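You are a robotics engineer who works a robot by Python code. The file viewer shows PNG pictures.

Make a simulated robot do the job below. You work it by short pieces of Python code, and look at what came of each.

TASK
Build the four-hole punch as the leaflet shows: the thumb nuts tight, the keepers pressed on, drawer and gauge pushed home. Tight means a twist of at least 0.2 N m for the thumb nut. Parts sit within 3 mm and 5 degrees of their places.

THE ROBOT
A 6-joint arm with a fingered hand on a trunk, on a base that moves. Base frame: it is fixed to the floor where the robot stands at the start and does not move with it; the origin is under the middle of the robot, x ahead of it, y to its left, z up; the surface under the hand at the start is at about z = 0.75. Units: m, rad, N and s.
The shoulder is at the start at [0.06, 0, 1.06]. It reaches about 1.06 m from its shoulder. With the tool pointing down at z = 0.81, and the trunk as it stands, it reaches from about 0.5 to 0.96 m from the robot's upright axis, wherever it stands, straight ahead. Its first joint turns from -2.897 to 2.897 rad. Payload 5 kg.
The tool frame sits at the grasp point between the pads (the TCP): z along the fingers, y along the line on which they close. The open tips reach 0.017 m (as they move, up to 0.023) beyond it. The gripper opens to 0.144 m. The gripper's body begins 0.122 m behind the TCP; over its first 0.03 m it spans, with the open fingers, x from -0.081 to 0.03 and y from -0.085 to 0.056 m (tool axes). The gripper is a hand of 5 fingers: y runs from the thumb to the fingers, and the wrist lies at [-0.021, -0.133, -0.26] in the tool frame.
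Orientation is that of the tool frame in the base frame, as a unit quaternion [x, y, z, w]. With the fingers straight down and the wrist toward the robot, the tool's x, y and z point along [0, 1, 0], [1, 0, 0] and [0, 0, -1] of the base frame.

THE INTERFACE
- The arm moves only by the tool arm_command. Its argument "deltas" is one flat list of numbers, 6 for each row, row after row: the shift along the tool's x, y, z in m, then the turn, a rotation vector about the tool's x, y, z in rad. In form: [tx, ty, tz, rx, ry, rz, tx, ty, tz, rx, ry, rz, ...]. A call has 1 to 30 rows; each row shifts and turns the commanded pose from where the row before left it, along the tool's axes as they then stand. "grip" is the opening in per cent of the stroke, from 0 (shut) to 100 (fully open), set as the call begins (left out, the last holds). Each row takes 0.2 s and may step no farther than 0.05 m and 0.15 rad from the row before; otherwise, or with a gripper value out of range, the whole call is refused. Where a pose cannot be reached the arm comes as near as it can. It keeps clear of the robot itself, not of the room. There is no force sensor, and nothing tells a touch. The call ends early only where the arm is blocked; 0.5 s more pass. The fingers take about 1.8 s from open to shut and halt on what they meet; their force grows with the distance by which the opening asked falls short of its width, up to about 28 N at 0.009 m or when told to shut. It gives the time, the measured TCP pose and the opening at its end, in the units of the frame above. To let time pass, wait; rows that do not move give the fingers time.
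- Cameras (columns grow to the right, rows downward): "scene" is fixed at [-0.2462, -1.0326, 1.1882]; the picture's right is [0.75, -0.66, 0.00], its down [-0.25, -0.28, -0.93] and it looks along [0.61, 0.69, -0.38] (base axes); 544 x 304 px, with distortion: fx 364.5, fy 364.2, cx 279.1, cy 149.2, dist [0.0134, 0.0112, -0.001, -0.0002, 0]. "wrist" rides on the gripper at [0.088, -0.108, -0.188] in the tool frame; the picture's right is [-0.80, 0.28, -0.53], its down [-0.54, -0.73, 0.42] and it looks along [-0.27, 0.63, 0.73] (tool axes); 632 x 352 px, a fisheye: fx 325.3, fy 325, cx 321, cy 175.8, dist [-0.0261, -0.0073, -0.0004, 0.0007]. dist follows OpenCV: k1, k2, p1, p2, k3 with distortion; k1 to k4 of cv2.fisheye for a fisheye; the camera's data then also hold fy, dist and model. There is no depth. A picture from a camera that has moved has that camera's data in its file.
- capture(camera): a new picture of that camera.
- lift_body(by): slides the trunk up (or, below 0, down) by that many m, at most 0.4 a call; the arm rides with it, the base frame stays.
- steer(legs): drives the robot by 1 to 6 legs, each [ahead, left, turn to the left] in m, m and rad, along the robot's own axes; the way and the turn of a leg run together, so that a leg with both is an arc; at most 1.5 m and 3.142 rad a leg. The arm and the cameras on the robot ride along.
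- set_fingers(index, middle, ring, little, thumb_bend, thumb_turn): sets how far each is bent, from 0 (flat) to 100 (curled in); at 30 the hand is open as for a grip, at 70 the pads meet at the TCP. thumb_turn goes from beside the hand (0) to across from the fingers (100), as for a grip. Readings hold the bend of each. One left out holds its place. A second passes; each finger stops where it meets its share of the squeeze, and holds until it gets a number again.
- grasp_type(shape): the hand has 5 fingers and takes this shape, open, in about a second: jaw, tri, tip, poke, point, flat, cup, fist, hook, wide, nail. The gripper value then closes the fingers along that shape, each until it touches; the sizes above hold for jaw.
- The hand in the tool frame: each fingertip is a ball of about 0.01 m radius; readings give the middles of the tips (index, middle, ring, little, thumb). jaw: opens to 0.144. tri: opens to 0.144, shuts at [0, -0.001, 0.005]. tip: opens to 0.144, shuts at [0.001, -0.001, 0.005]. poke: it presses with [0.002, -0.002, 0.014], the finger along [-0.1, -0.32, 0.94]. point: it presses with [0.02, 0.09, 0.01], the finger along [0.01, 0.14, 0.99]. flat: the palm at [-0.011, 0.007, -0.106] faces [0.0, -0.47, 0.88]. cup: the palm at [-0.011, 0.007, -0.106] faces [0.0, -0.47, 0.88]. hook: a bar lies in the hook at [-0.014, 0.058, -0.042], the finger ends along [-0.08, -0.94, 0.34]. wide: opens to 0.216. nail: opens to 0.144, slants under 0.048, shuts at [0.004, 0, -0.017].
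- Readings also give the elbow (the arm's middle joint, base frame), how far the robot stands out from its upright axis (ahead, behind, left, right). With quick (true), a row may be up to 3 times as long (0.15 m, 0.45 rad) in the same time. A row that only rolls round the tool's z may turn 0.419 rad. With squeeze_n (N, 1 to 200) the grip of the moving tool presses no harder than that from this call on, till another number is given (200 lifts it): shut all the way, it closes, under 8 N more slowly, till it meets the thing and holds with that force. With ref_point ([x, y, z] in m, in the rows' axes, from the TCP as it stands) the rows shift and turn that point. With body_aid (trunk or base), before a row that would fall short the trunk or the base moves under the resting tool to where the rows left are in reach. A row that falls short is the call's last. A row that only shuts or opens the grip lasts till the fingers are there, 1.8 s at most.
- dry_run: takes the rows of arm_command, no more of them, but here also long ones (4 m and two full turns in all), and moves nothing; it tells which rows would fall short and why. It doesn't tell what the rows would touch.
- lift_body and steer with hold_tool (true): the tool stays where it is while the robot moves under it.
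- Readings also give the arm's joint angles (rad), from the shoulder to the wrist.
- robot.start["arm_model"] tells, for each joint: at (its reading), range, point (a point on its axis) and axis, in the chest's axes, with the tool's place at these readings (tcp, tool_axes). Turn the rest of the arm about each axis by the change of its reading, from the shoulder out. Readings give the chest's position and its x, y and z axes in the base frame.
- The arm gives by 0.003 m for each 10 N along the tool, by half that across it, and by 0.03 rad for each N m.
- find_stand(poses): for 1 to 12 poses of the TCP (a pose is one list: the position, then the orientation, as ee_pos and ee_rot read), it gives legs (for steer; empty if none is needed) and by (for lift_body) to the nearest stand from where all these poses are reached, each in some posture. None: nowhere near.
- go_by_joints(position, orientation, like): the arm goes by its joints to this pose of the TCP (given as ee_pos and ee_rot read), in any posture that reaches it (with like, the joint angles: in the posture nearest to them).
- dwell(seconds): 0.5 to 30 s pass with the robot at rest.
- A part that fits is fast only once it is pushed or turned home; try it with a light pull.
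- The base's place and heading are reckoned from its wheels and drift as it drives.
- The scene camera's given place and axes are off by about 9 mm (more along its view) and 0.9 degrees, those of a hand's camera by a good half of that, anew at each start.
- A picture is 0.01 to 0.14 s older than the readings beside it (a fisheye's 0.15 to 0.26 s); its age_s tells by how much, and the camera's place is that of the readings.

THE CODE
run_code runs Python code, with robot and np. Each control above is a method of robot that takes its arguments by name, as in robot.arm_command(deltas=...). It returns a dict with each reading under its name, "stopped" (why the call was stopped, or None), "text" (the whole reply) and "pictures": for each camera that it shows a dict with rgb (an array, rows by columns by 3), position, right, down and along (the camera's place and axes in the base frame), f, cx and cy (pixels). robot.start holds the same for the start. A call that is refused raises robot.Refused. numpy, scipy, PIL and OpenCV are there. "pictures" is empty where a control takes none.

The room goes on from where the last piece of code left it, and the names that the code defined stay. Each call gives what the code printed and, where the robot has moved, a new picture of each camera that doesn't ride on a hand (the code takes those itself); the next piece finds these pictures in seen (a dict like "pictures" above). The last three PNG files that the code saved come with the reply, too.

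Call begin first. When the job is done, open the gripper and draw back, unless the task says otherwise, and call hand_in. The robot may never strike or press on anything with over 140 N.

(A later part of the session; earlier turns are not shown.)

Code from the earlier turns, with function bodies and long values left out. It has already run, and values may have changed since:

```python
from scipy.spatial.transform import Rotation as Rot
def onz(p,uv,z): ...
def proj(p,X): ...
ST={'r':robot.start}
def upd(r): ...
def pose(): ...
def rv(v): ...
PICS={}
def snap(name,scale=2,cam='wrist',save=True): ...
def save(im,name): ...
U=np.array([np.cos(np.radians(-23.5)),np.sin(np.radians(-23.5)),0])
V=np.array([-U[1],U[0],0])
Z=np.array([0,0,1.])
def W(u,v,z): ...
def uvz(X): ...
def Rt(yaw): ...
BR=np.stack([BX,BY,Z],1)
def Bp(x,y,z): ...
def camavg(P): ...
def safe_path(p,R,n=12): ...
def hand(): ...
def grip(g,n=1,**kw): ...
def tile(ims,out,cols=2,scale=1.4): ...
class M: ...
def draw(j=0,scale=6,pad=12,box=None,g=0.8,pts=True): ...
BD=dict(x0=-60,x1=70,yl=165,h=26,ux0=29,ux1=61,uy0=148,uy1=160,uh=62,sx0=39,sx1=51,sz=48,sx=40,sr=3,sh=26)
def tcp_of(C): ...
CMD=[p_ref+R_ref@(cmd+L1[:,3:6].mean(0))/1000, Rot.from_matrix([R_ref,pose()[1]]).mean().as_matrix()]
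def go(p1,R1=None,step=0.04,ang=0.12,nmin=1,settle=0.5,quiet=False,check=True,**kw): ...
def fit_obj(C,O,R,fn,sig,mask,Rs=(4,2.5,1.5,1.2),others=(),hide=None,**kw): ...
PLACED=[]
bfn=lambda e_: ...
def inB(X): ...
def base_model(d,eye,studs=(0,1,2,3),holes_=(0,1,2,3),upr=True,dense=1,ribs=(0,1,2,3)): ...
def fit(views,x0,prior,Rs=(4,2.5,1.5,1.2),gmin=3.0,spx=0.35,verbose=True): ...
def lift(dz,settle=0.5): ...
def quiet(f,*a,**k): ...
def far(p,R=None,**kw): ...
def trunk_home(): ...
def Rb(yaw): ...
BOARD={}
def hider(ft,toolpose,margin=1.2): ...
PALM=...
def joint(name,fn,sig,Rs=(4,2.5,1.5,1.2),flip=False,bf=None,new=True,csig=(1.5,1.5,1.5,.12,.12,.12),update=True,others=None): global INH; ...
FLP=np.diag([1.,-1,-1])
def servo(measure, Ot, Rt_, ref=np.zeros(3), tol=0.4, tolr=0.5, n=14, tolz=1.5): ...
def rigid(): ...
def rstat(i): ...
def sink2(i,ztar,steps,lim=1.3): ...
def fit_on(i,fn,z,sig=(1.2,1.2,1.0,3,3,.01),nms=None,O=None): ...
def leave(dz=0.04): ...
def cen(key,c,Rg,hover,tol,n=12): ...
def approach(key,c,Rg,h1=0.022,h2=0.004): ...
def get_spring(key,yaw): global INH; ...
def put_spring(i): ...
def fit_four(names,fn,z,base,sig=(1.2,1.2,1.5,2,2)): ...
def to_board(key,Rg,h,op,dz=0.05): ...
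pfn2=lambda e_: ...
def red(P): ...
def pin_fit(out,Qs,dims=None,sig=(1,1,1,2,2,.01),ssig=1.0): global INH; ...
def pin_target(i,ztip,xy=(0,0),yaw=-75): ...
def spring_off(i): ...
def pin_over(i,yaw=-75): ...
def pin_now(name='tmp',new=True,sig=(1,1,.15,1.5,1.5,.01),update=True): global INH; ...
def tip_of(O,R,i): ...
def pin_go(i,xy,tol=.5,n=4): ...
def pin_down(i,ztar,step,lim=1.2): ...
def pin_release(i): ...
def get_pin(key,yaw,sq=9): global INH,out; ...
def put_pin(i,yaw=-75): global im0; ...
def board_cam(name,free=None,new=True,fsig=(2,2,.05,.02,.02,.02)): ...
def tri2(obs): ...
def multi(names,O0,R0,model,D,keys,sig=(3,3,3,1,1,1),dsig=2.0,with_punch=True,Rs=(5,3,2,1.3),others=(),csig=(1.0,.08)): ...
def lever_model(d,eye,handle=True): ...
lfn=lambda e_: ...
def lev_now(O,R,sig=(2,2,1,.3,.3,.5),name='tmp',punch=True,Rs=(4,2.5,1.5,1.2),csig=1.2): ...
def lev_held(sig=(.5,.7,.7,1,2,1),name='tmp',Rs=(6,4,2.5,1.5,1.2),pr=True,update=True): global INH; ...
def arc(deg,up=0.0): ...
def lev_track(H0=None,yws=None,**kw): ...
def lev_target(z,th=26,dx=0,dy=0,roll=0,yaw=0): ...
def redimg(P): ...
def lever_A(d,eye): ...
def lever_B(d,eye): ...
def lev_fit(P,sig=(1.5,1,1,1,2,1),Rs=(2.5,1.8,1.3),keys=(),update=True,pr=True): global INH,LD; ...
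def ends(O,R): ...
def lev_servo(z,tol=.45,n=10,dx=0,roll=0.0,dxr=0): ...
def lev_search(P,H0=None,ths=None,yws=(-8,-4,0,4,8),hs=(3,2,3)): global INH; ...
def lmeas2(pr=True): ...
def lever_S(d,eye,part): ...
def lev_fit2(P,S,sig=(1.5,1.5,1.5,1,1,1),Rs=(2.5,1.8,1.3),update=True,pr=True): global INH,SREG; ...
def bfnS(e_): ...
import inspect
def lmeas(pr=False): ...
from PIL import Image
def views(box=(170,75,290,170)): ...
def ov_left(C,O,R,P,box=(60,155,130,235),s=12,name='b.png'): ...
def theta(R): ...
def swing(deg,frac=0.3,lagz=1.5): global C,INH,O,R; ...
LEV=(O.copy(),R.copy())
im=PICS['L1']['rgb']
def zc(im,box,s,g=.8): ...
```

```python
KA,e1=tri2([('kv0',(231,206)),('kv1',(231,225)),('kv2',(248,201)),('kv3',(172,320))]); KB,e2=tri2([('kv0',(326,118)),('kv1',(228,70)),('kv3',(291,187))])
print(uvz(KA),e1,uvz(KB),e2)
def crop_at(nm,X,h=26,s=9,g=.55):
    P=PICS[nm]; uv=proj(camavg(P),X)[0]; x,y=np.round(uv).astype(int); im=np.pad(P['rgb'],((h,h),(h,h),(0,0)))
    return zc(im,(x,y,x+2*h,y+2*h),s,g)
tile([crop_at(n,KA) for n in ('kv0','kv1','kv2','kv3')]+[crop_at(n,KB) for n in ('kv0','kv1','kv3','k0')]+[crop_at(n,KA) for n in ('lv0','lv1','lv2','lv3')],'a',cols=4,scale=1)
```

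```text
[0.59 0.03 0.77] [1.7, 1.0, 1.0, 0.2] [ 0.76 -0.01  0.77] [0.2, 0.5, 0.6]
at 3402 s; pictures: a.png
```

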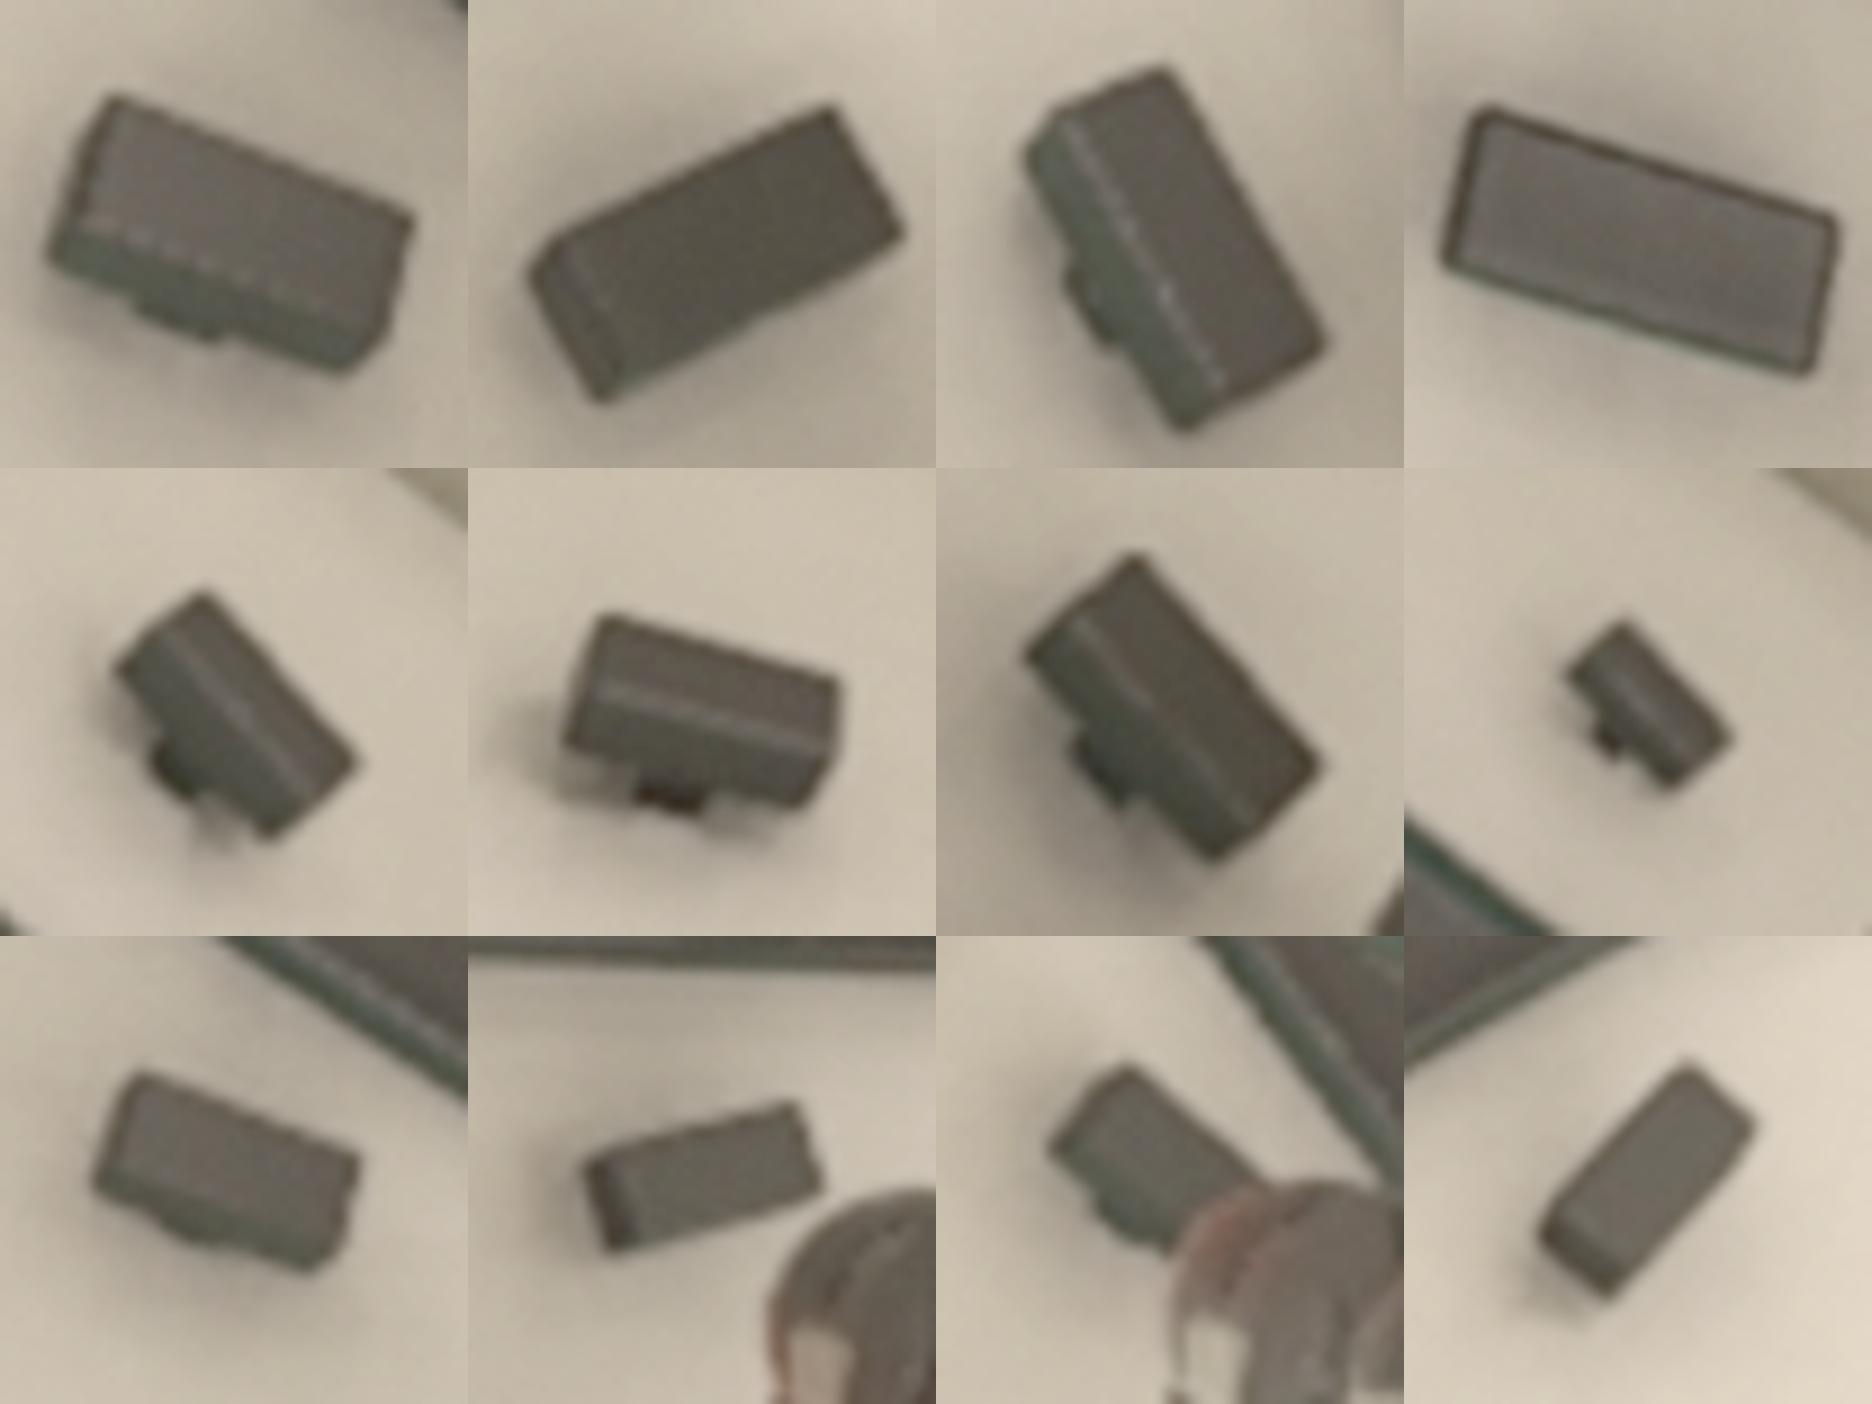

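```python
np.set_printoptions(precision=3,suppress=True)
def keeper(d,eye):
    m=M(); m.box([-d['a'],-d['b'],0],[d['a'],d['b'],d['h']],n=(12,6,4),tag='blk'); m.box([-d['ta'],-d['tb'],-d['td']],[d['ta'],d['tb'],0],n=(5,4,3),tag='tng',skip=((0,0,1),(0,1,1),(1,1,0),(1,1,1))); return m.done()
KD=dict(a=16.5,b=6.7,h=12,ta=5.2,tb=6,td=8)
def yawR(deg): return np.c_[U,V,Z]@rv([0,0,np.radians(deg)])
def dir_of(nm,uv1,uv2,z):
    C=camavg(PICS[nm]); a=uvz(onz(C,np.array([uv1],float),z)[0]); b=uvz(onz(C,np.array([uv2],float),z)[0]); return a,b,np.degrees(np.arctan2(*(b-a)[[1,0]]))
print(uvz(KA),uvz(KB))
print(dir_of('kv3',(154,306),(193,318),0.773)); print(dir_of('kv3',(287,171),(307,195),0.773))
```

```text
[0.594 0.029 0.767] [ 0.761 -0.015  0.771]
(array([0.596, 0.046, 0.773]), array([0.603, 0.015, 0.773]), np.float64(-76.89459885454966))
(array([ 0.773, -0.003,  0.773]), array([ 0.762, -0.033,  0.773]), np.float64(-110.73532489588841))
at 3402 s; pictures: none, as the robot has not moved
```

```python
OA=W(0.595,0.029,0.7615); RA=yawR(103)
OA,RA,KD=multi(['kv0','kv1','kv2','kv3','lv0','lv1','lv3'],OA,RA,keeper,KD,['a','b','h','ta','tb','td'],sig=(3,3,3,.1,.1,3),with_punch=False,csig=(.8,.06))
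tile([draw(j,8,pad=8) for j in range(4)],'a',cols=4,scale=1)
OB=W(0.763,-0.016,uvz(OA)[2]); RB_=yawR(69.3)
OB,RB_,KD2=multi(['kv0','kv1','kv3','k0','lx0'],OB,RB_,keeper,KD,['h','ta','tb','td'],sig=(3,3,3,.1,.1,3),with_punch=False,csig=(.8,.06))
tile([draw(j,8,pad=8) for j in range(4)],'b',cols=4,scale=1)
C=camavg(PICS['kv1']); print(uvz(onz(C,np.array([[100.,25]]),0.7535)[0]),uvz(onz(C,np.array([[250.,33]]),0.7535)[0]),uvz(onz(C,np.array([[350.,50]]),0.7535)[0]))
for yw in (-21,-10,0): print(yw,safe_path(W(0.763,-0.016,0.775),Rt(yw),6),safe_path(W(0.763,-0.016,0.81),Rt(yw),6)[:3])
```

```text
fit n [66, 66, 75, 55, 67, 60, 65] med|r| [0.19, 0.18, 0.15, 0.21, 0.22, 0.16, 0.15]
{'a': (16.53, 0.07), 'b': (7.63, 0.04), 'h': (10.93, 0.2), 'ta': (4.67, 0.17), 'tb': (5.57, 0.37), 'td': (8.55, 0.82)}
at [592.748  29.035 761.692] rot [  0.023  -0.055 102.918] sd [0.401 0.386 0.946 0.097 0.097 0.149]
fit n [79, 70, 67, 70, 70] med|r| [0.1, 0.13, 0.09, 0.13, 0.23]
{'h': (10.25, 0.14), 'ta': (4.67, 0.11), 'tb': (5.34, 0.47), 'td': (8.94, 0.54)}
at [761.68  -16.029 763.19 ] rot [-0.005 -0.019 71.598] sd [0.391 0.702 0.746 0.098 0.097 0.3  ]
[0.852 0.129 0.753] [ 0.847 -0.075  0.753] [ 0.843 -0.267  0.753]
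-21 (np.float64(0.0069), np.float64(0.8), np.float64(0.26), array([-0.208,  1.337,  0.   ,  0.205, -0.726,  1.236,  0.33 ])) (np.float64(0.0106), np.float64(0.82), np.float64(0.29))
-10 (np.float64(0.0013), np.float64(0.8), np.float64(0.35), array([-0.176,  1.334,  0.   ,  0.205, -0.567,  1.169,  0.1  ])) (np.float64(0.005), np.float64(0.81), np.float64(0.27))
0 (np.float64(0.0), np.float64(0.79), np.float64(0.31), array([-0.146,  1.302,  0.   ,  0.264, -0.404,  1.096, -0.117])) (np.float64(0.0035), np.float64(0.8), np.float64(0.29))
at 3402 s; pictures: a.png, b.png
```

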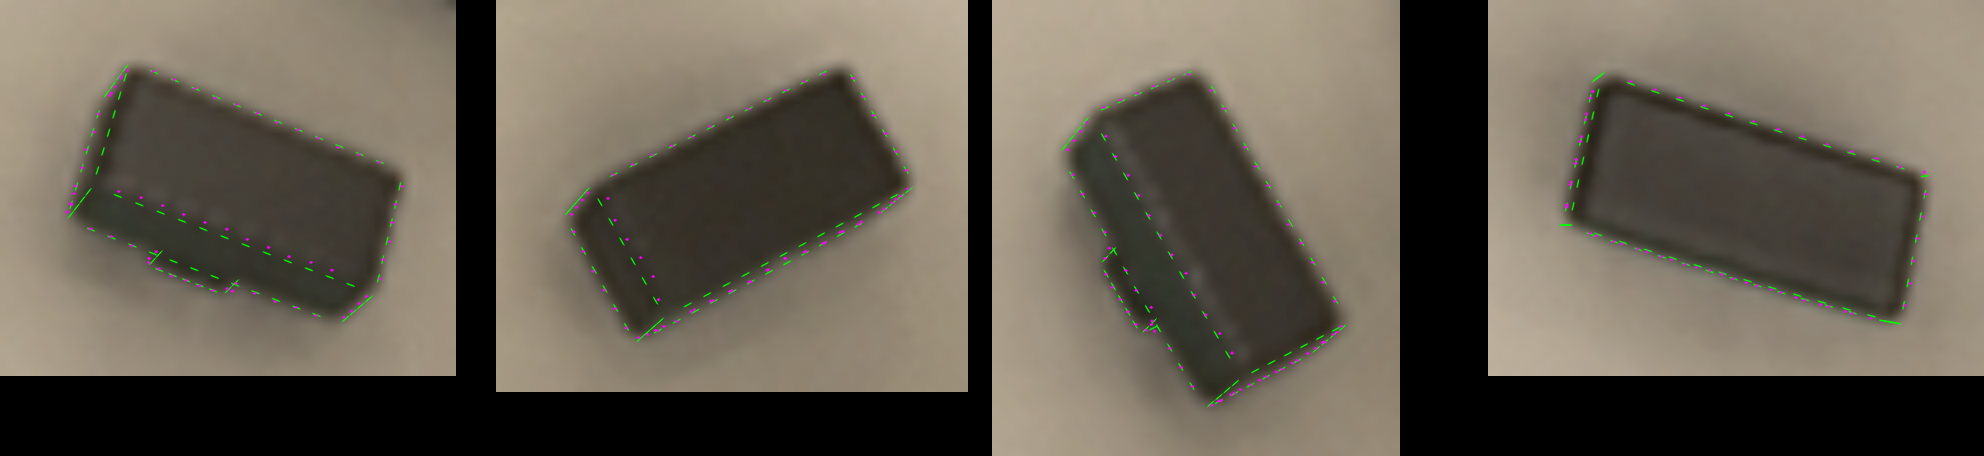

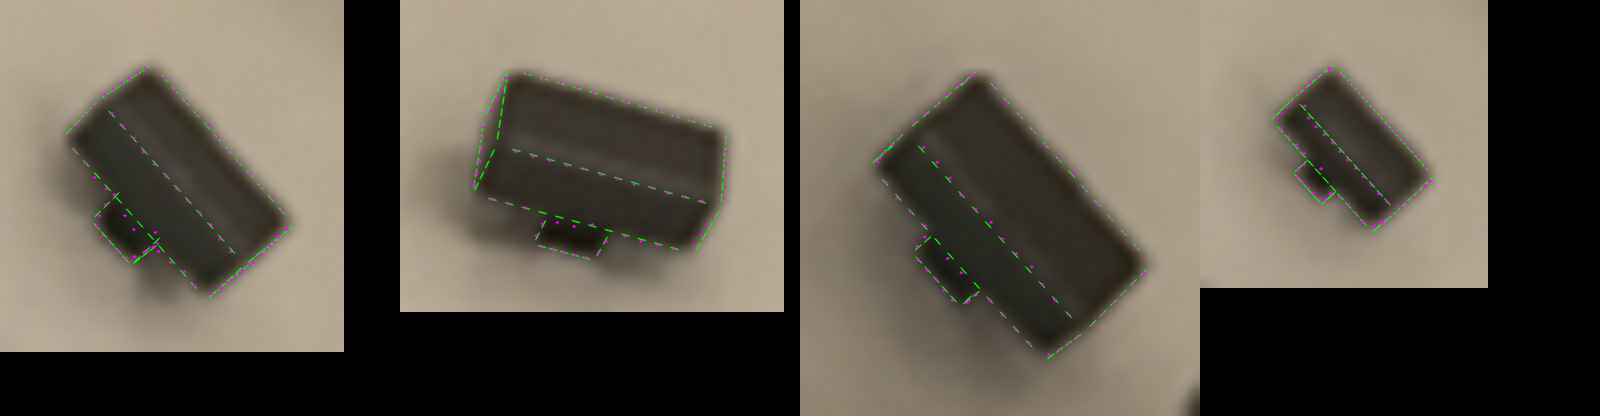

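```python
KD.update(h=10.8,ta=4.7,tb=5.5,td=8.3); kfn=lambda e_:keeper(KD,e_)
OA=W(*uvz(OA)[:2],0.7620); BOARD['kA']=(OA,RA,kfn)
RgA=Rt(12.9); grip(17,2)
far(W(0.60,0.02,0.84),RgA,quiet=True)
cK=np.array([0.5,-0.5,9.0])
far(OA-RgA@cK/1000+Z*0.03,RgA,quiet=True)
d=cen('kA',cK/1000,RgA,0.022,0.8); save(draw(0,6,pad=40),'a'); hand()
```

```text
d [-0.47 -1.76 -7.66] [-0.22  0.12  0.07]
d [ 0.99 -0.99 -1.09] [-0.24  0.17  0.06]
d [-1.26  0.92 -0.38] [-0.21  0.13  0.11]
d [-0.94  1.05  0.15] [-0.26  0.19  0.06]
d [-0.53  1.58  0.46] [-0.26  0.19  0.06]
d [ 0.15  1.45 -0.77] [-0.19  0.19  0.07]
d [-0.16 -0.18 -0.61] [-0.24  0.08  0.08]
tip 0.023 [63.0, 93.0, 95.0, 96.0, 64.0, 100.0] [[1.3, 21.4, 6.2], [-12.4, -4.9, -66.9], [-35.1, -10.3, -79.4], [-51.5, -11.5, -88.6], [-0.5, -22.7, 3.9]]
at 3416 s; pictures: scene, a.png
```

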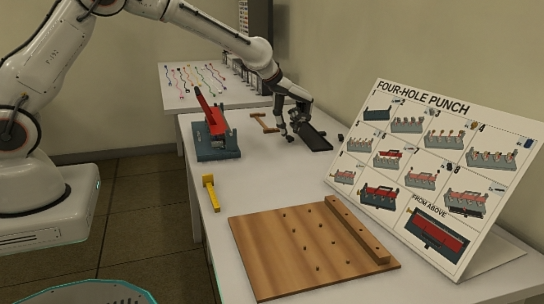

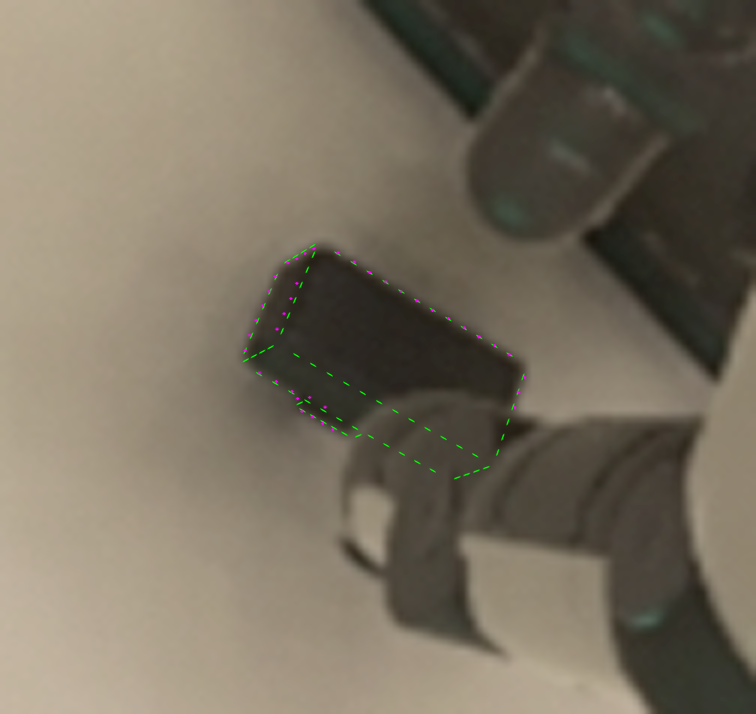

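```python
cK=np.array([0.4,-0.6,9.5])
lift(d[2]-0.022+0.0045); d=cen('kA',cK/1000,RgA,0.004,.45); lift(d[2]-0.004)
C,O2,R2=board_cam('t2','kA'); p,R=tcp_of(C); print('before',R.T@(O2-p)*1000); INH=(R.T@(O2-p),R.T@R2); im0=draw(0,6,pad=40)
grip(0,1,squeeze_n=6); grip(0,3); hand()
C,O2,R2=board_cam('t2','kA',fsig=(1.5,1.5,.3,2,2,3)); p,R=tcp_of(C); print('after',R.T@(O2-p)*1000,np.degrees(Rot.from_matrix(INH[1].T@R.T@R2).as_rotvec()))
tile([im0,draw(0,6,pad=40)],'a',scale=1)
```

```text
d [ 0.52 -0.47 -0.33] [-0.22  0.16  0.07]
d [-1.09  0.26  0.86] [-0.25  0.17  0.09]
d [ 0.03  1.   -0.27] [-0.24  0.16  0.07]
d [ 0.33 -0.48  0.35] [-0.19  0.14  0.02]
d [0.15 0.26 0.13] [-0.24  0.11  0.08]
fit n [42] med|r| [0.21]
obj [-0.829 -1.734  0.004]
before [ 0.605  0.046 10.029]
tip 0.0147 [66.0, 100.0, 100.0, 100.0, 66.0, 100.0] [[1.4, 16.2, 5.2], [-12.0, -4.0, -83.1], [-36.3, -6.5, -92.8], [-52.9, -7.1, -100.4], [0.2, -16.6, 4.1]]
fit n [38] med|r| [0.2]
obj [-0.836 -2.834  0.172]
after [0.545 1.157 9.858] [ 1.326  2.136 -0.376]
at 3427 s; pictures: scene, a.png
```

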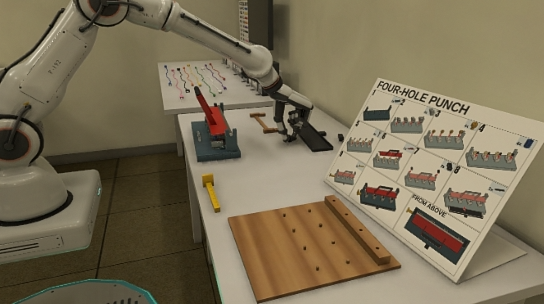

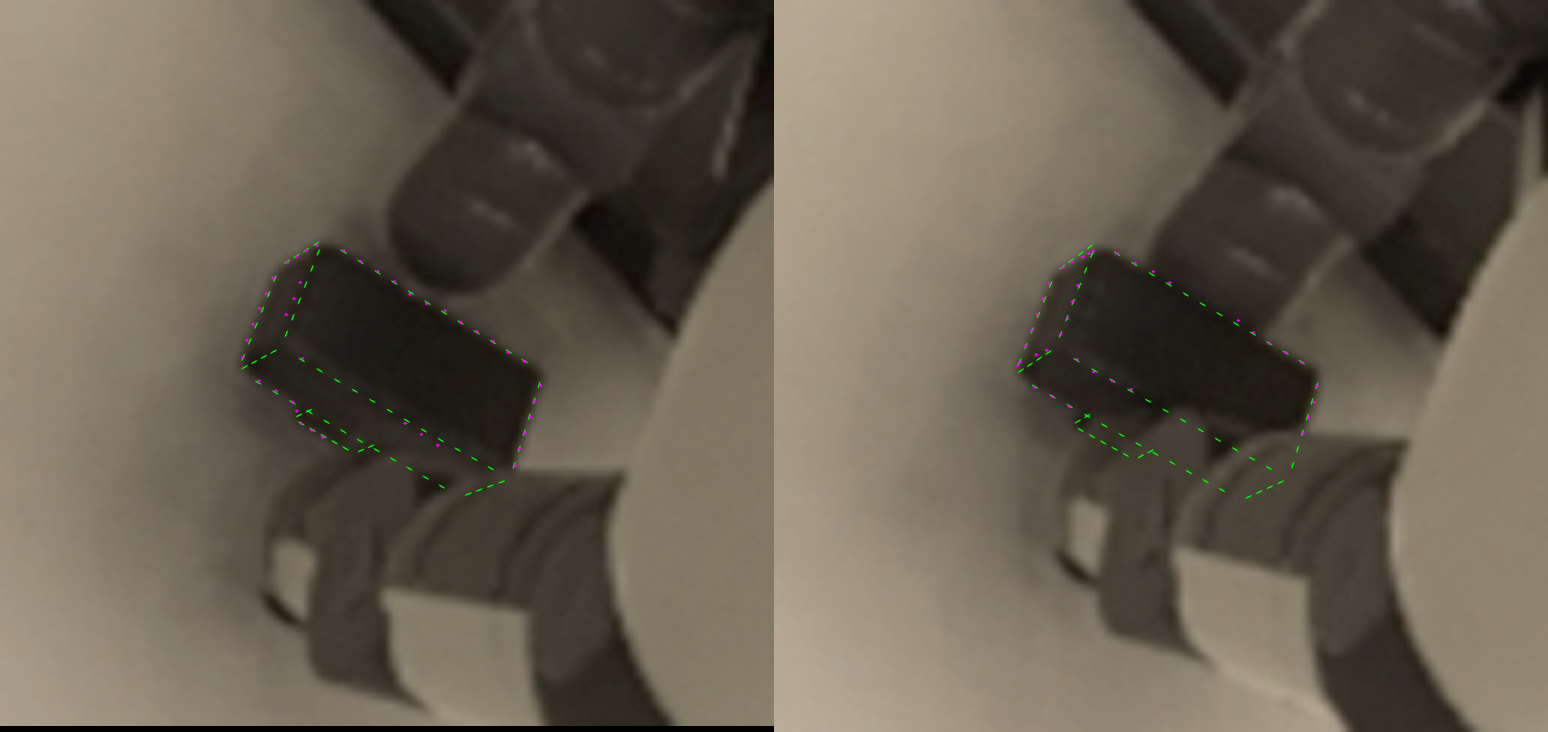

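```python
grip(0,2,squeeze_n=14); lift(0.004); lift(0.03); hand()
def held(fn,sig=(.5,.5,.3,1.5,1.5,1.5),name='t2',update=True,cc=np.array([1.2,0,-.3,0,0,0])):
    global INH
    P=snap(name,save=False); C=camavg(P); p,R=tcp_of(C)
    O2,R2,x,sd=quiet(fit_obj,C,p+R@INH[0],R@INH[1],fn,sig,PALM,hide=hider(P['rd']['fingertips'],tcp_of),Rs=(2.5,1.8,1.3))
    I1=(R.T@(O2-p),R.T@R2); print('in tool',I1[0]*1000,'rot',np.degrees(Rot.from_matrix(I1[1]@FLP.T).as_rotvec()),'sd',sd,'n',len(fit.last[4][0]),'%.2f'%np.median(np.abs(fit.last[4][0])))
    if update: INH=I1
    return I1
print(FLP,INH)
INH0=INH; held(kfn); save(draw(0,8,pad=30),'a')
```

```text
tip 0.0128 [66.0, 100.0, 100.0, 100.0, 67.0, 100.0] [[1.4, 16.2, 5.2], [-12.0, -4.0, -83.1], [-35.1, -6.1, -93.0], [-52.0, -7.8, -98.8], [-0.1, -16.0, 4.0]]
[[ 1.  0.  0.]
 [ 0. -1.  0.]
 [ 0.  0. -1.]] (array([0.001, 0.   , 0.01 ]), array([[ 1.   , -0.002,  0.004],
       [-0.002, -1.   ,  0.001],
       [ 0.004, -0.001, -1.   ]]))
in tool [0.583 0.926 9.854] rot [ 1.444 -1.274  0.196] sd [0.159 0.223 0.271 1.339 0.776 0.662] n 33 0.25
at 3431 s; pictures: scene, a.png
```

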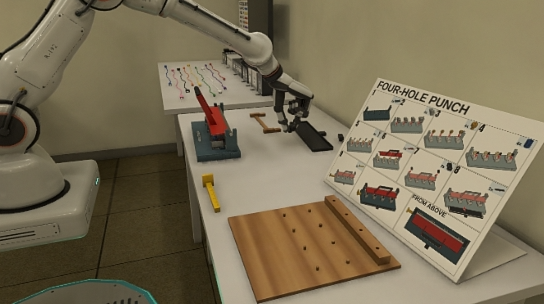

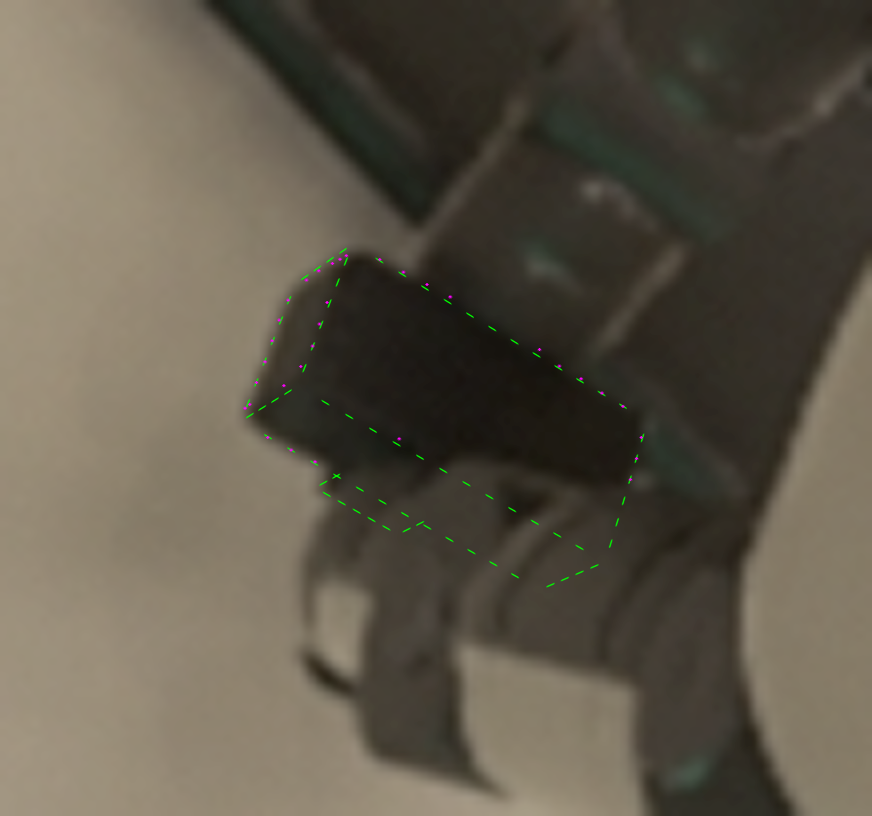

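```python
INH=(INH[0],FLP.copy())
trunk_home()
go(CMD[0]+Z*0.08,quiet=True)
far(W(0.52,0.15,0.92),Rt(45),quiet=True)
Rk=Rb(90); print(safe_path(Bp(45.1,152.65,120),Rk,8),safe_path(Bp(45.1,152.65,78),Rk,8))
far(Bp(100,152.65,135),Rk,quiet=True)
held(kfn,update=False); im0=draw(0,8,pad=30)
far(Bp(45.1,152.65,68+8.3+20+10),Rk,quiet=True)
C=joint('tmp',None,None); p,R=tcp_of(C); print(inB(p),inB(p+R@INH[0]))
tile([im0,draw(0,2,box=(0,0,632,352))],'a',scale=1,cols=1)
```

```text
(np.float64(0.0), np.float64(0.93), np.float64(0.11), array([-0.478,  0.488,  0.   ,  1.371,  0.322,  1.199, -1.639])) (np.float64(0.0), np.float64(0.92), np.float64(0.11), array([-0.478,  0.518,  0.   ,  1.43 ,  0.386,  1.114, -1.678]))
in tool [0.573 1.141 9.773] rot [ 0.098 -1.378 -0.571] sd [0.157 0.215 0.267 1.275 0.73  0.525] n 32 0.21
fit n [103] med|r| [0.22]
cam corr [-0.62 -0.08 -0.02 -0.04  0.04 -0.25] sd [0.21 0.18 0.53]
[ 46.457 153.543 106.888] [ 45.91  154.484  97.033]
at 3439 s; pictures: scene, a.png
```

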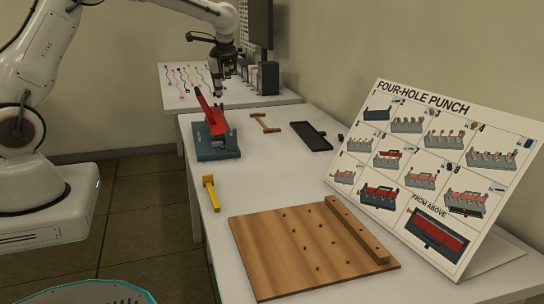

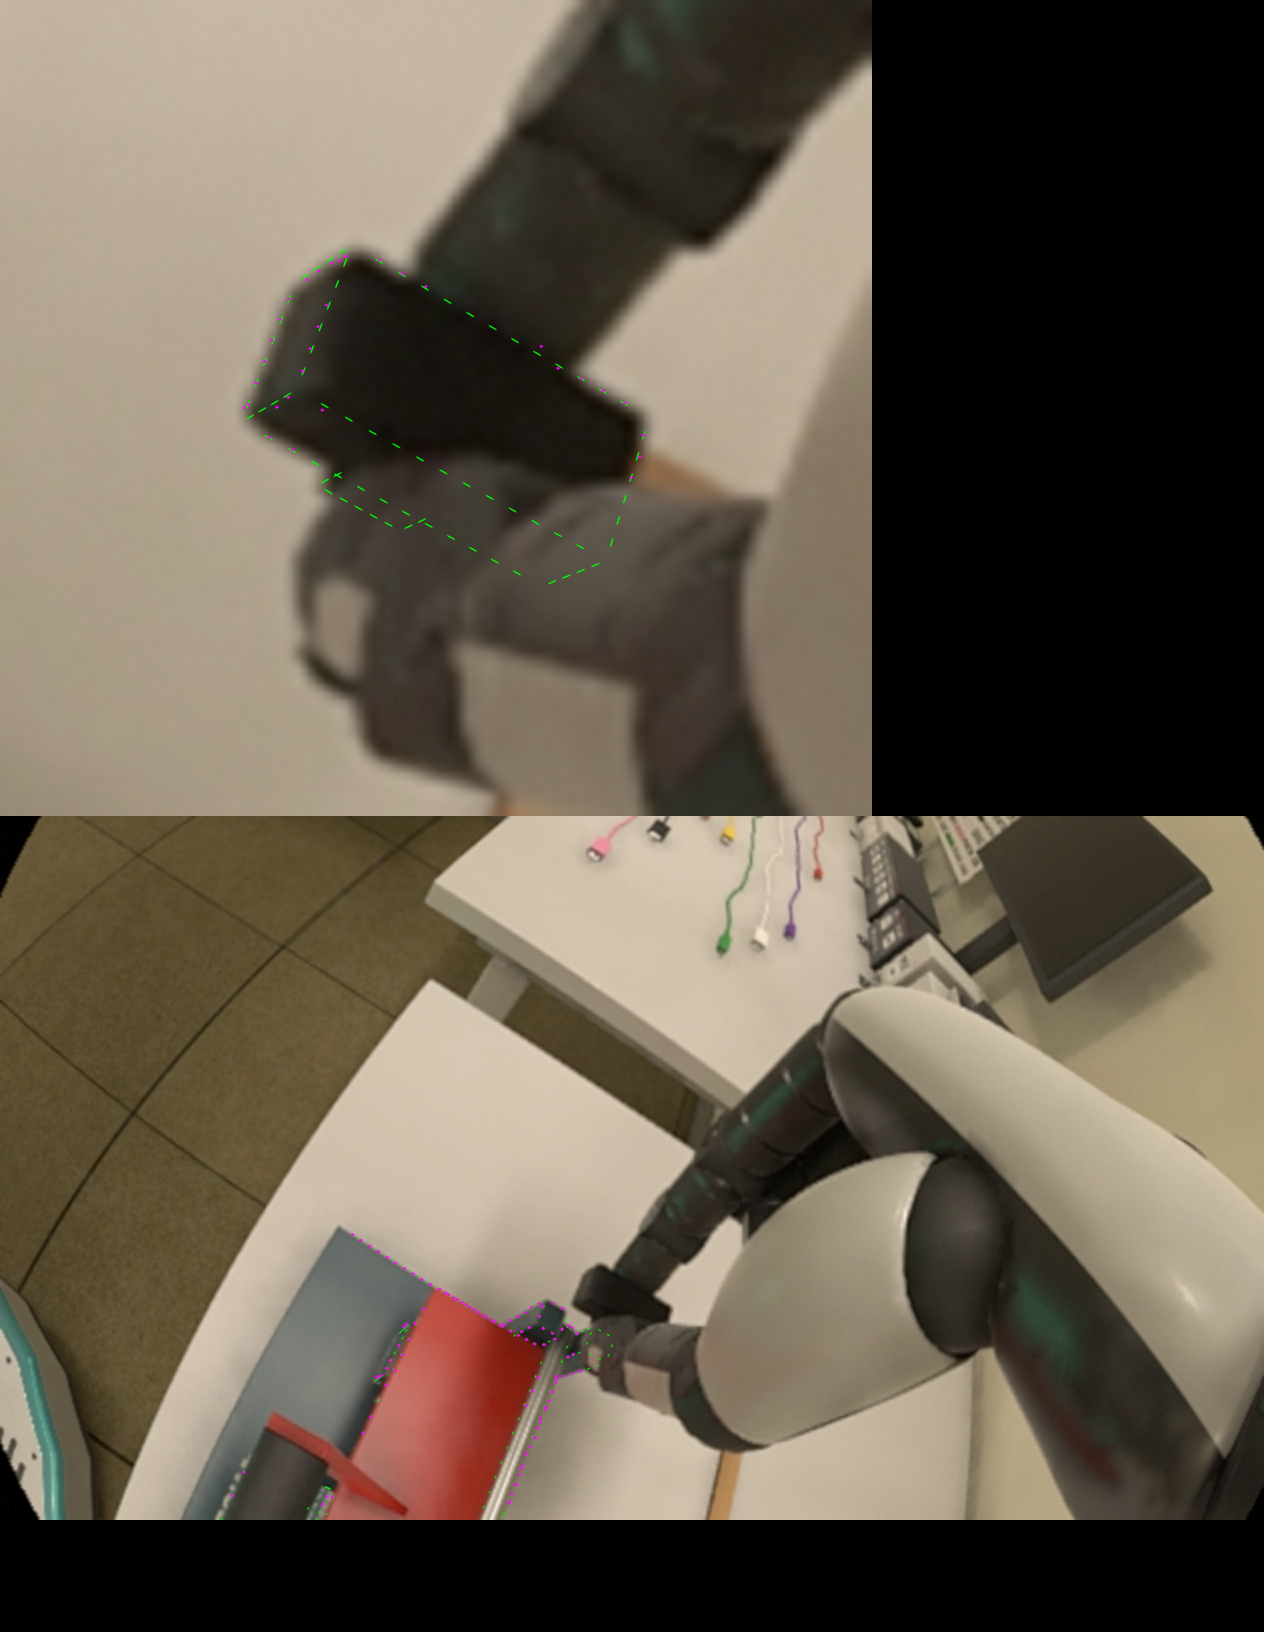

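```python
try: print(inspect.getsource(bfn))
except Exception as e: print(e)
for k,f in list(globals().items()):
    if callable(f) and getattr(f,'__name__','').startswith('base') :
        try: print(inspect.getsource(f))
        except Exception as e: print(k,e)
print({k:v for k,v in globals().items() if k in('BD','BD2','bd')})
save(draw(0,10,box=(230,215,350,310)),'a')
```

```text
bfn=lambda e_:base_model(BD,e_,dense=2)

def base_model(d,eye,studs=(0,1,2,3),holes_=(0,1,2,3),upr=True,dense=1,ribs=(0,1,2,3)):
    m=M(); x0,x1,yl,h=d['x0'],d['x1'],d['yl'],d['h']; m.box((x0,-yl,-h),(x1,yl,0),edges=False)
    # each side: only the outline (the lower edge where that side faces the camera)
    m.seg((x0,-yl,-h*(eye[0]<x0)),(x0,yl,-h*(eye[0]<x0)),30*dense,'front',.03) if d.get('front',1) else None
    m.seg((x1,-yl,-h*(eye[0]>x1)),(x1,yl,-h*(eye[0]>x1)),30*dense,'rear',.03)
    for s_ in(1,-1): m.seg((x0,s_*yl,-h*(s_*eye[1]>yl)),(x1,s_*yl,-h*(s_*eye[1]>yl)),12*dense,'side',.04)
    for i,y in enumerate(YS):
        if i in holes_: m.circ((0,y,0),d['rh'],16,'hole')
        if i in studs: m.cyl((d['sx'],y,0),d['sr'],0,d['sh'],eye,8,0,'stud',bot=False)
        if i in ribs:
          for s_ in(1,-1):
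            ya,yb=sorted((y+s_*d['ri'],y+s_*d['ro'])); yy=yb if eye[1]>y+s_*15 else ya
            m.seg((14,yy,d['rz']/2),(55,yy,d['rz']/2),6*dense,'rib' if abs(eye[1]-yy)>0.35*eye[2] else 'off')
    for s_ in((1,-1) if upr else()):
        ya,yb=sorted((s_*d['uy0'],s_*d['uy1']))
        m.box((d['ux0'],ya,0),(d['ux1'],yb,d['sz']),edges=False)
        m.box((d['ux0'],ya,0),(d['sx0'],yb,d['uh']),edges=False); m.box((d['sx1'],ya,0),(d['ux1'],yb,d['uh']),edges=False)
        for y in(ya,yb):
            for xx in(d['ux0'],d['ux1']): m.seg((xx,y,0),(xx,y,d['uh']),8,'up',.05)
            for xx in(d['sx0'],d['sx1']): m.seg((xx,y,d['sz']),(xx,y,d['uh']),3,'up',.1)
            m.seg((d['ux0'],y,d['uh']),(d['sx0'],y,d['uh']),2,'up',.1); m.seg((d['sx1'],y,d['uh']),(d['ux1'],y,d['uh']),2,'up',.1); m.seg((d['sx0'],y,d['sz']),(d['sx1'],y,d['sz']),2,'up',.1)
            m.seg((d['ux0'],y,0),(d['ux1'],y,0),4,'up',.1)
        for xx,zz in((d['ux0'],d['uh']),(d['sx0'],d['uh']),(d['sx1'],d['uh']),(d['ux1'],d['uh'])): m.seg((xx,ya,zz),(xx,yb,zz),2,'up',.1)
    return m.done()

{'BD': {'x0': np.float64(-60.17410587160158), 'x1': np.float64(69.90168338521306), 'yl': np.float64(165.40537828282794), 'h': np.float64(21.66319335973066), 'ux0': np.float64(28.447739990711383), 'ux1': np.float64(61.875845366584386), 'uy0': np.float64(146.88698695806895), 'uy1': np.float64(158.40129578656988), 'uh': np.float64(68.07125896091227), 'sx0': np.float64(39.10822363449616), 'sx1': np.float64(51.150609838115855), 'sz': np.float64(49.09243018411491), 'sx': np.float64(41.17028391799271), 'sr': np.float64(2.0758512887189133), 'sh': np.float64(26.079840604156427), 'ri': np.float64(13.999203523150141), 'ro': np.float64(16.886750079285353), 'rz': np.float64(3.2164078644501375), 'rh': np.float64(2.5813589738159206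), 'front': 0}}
at 3439 s; pictures: a.png
```

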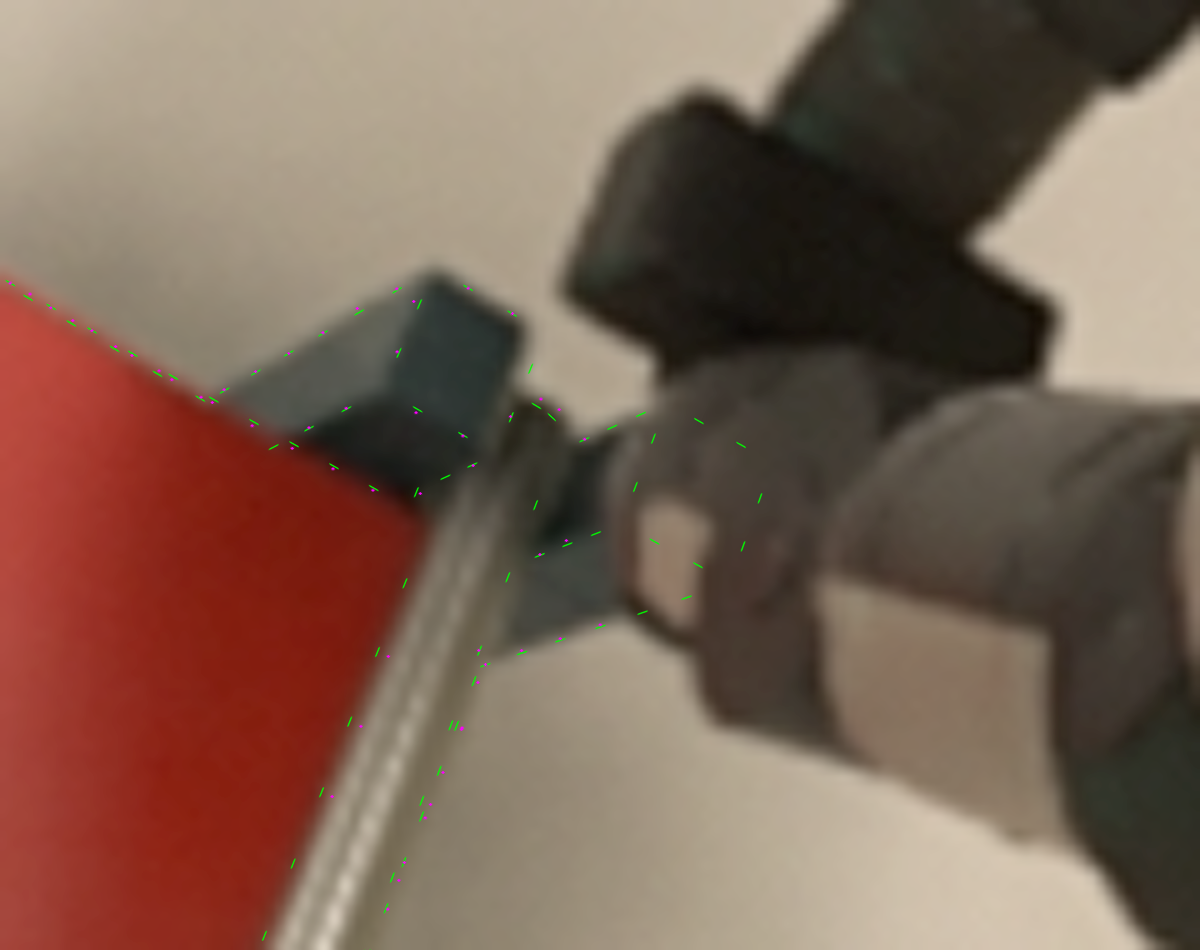

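```python
PICS['kl0']=PICS['tmp']; PLACED.pop()
def bfnF(e_): return base_model({**BD,'front':int(e_[0]>BD['x0']+5)},e_,dense=2,studs=(),holes_=(),ribs=())
_bfn0=bfn; bfn=bfnF
Ol,Rl,_=multi(['lp0','kl0','kv2','k0'],LEV[0],LEV[1],lambda d,e_:lfn(e_),{},[],sig=(1.5,1.5,1.5,.5,1,.5),Rs=(3,2,1.3))
print(ends(Ol,Rl),theta(Rl)); LEV=(Ol,Rl); PLACED.append((Ol,Rl,lfn))
XS=45.13
def ktarget(side,z): return Bp(XS,side*152.65,z),Rb(90)@FLP
def kmeas():
    C=quiet(joint,'tmp',None,None); p,R=tcp_of(C); return C,p+R@INH[0],R@INH[1]
INH=(np.array([.58,.9,9.8])/1000,FLP.copy())
Ot,Rt_=ktarget(1,68+8.3+3.5)
C,O,R=servo(kmeas,Ot,Rt_,tol=.4,tolr=.6,n=8); print(inB(O))
def kview(name='a',extra=True):
    P=PICS['tmp']; C=camavg(P); box=(255,205,350,290); raw=zc(P['rgb'],box,9,.6)
    C,O,R=quiet(joint,'tmp',kfn,(.01,)*6,new=False,update=False); tile([raw,draw(0,9,box=box,g=.6)],name,scale=1)
kview()
```

```text
fit n [364, 133, 154, 158] med|r| [0.25, 0.17, 0.19, 0.17]
{}
at [387.766 112.682 833.872] rot [-0.886 -0.771 -3.787] sd [0.156 0.11  0.282 0.151 0.073 0.087]
(array([ 44.594, 150.454,  54.985]), array([  42.655, -153.678,   59.486])) -0.7764448031429452
 servo err [ -1.36  -2.46 -15.6 ] [-0.12  0.2   0.19]
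 servo err [ 1.56 -0.41 -0.75] [-0.2   0.14  0.14]
 servo err [-0.26 -0.29 -0.13] [-0.16 -0.    0.13]
[ 45.394 152.94   79.934]
at 3441 s; pictures: scene, a.png
```

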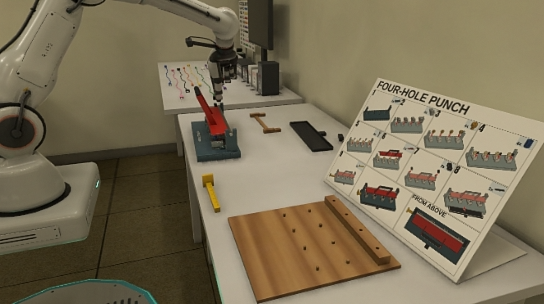

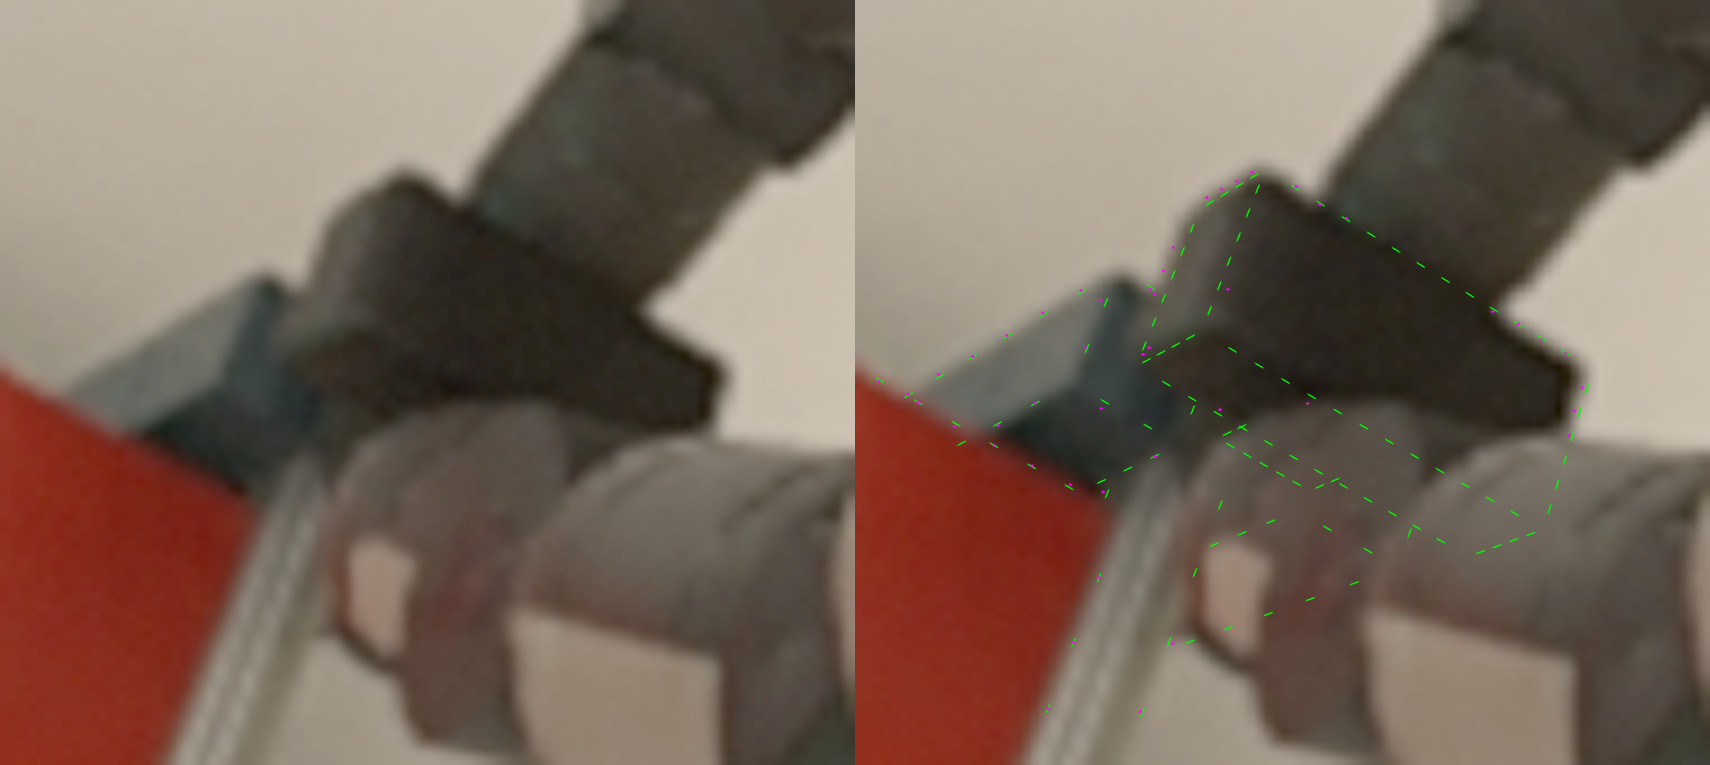

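```python
I0=INH
held(kfn,sig=(.6,.5,.3,1.5,3,2),update=False); im0=draw(0,9,box=(255,205,350,290),g=.6)
hand()
save(im0,'a')
```

```text
in tool [1.122 0.858 9.808] rot [-0.047 -1.772  1.077] sd [0.17  0.23  0.271 1.336 0.768 0.56 ] n 29 0.17
tip 0.0138 [67.0, 100.0, 100.0, 100.0, 67.0, 100.0] [[2.6, 15.0, 5.3], [-12.0, -4.0, -83.1], [-35.1, -6.1, -93.0], [-52.0, -7.8, -98.8], [0.4, -15.7, 4.5]]
at 3441 s; pictures: a.png
```

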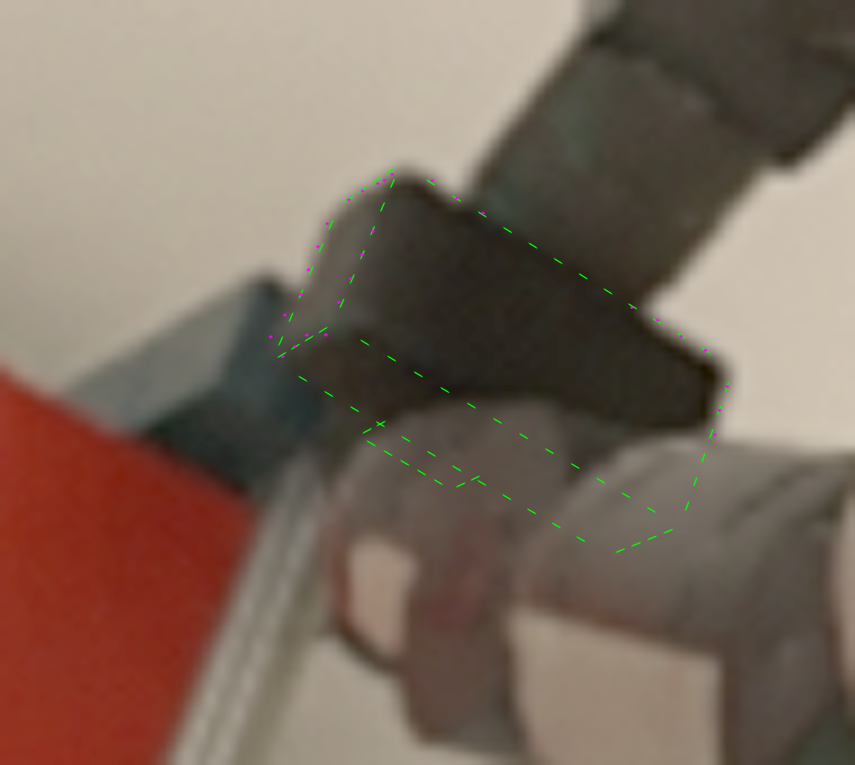

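```python
INH=(np.array([1.1,.85,9.8])/1000,FLP.copy())
def kstep(dz):
    if dz: lift(dz)
    C=quiet(joint,'tmp',None,None); p,R=tcp_of(C); I1=quiet(held,kfn,sig=(.6,.5,.4,1.5,3,2),update=False)
    print('keeper',inB(p+R@I1[0]),'in tool',I1[0]*1000,np.degrees(Rot.from_matrix(I1[1]@FLP.T).as_rotvec()).round(1),'lag',(BR.T@(p-CMD[0])*1000).round(2),'meas lag',(BR.T@(pose()[0]-CMD[0])*1000).round(2),ST['r']['gripper_width'])
for dz in (0,-.003,-.002,-.002): kstep(dz)
kview()
```

```text
keeper [ 44.779 152.831  80.012] in tool [1.202 0.774 9.721] [-0.1 -1.7  0.8] lag [-0.53  1.21 -0.91] meas lag [-0.22  0.91 -0.38] 0.0138
keeper [ 44.247 152.446  76.851] in tool [1.231 0.76  9.72 ] [-0.1 -1.5  0.7] lag [-1.06  0.83 -1.07] meas lag [-1.33  0.45  0.02] 0.0138
keeper [ 45.029 152.483  75.234] in tool [1.193 0.783 9.72 ] [-0.1 -1.8  0.7] lag [-0.3   0.85 -0.69] meas lag [-0.97  0.19  0.82] 0.0138
keeper [ 44.666 152.903  72.577] in tool [1.135 0.816 9.754] [ 0.  -2.   1.2] lag [-0.71  1.24 -1.31] meas lag [-0.75  0.19  0.92] 0.0138
at 3444 s; pictures: scene, a.png
```

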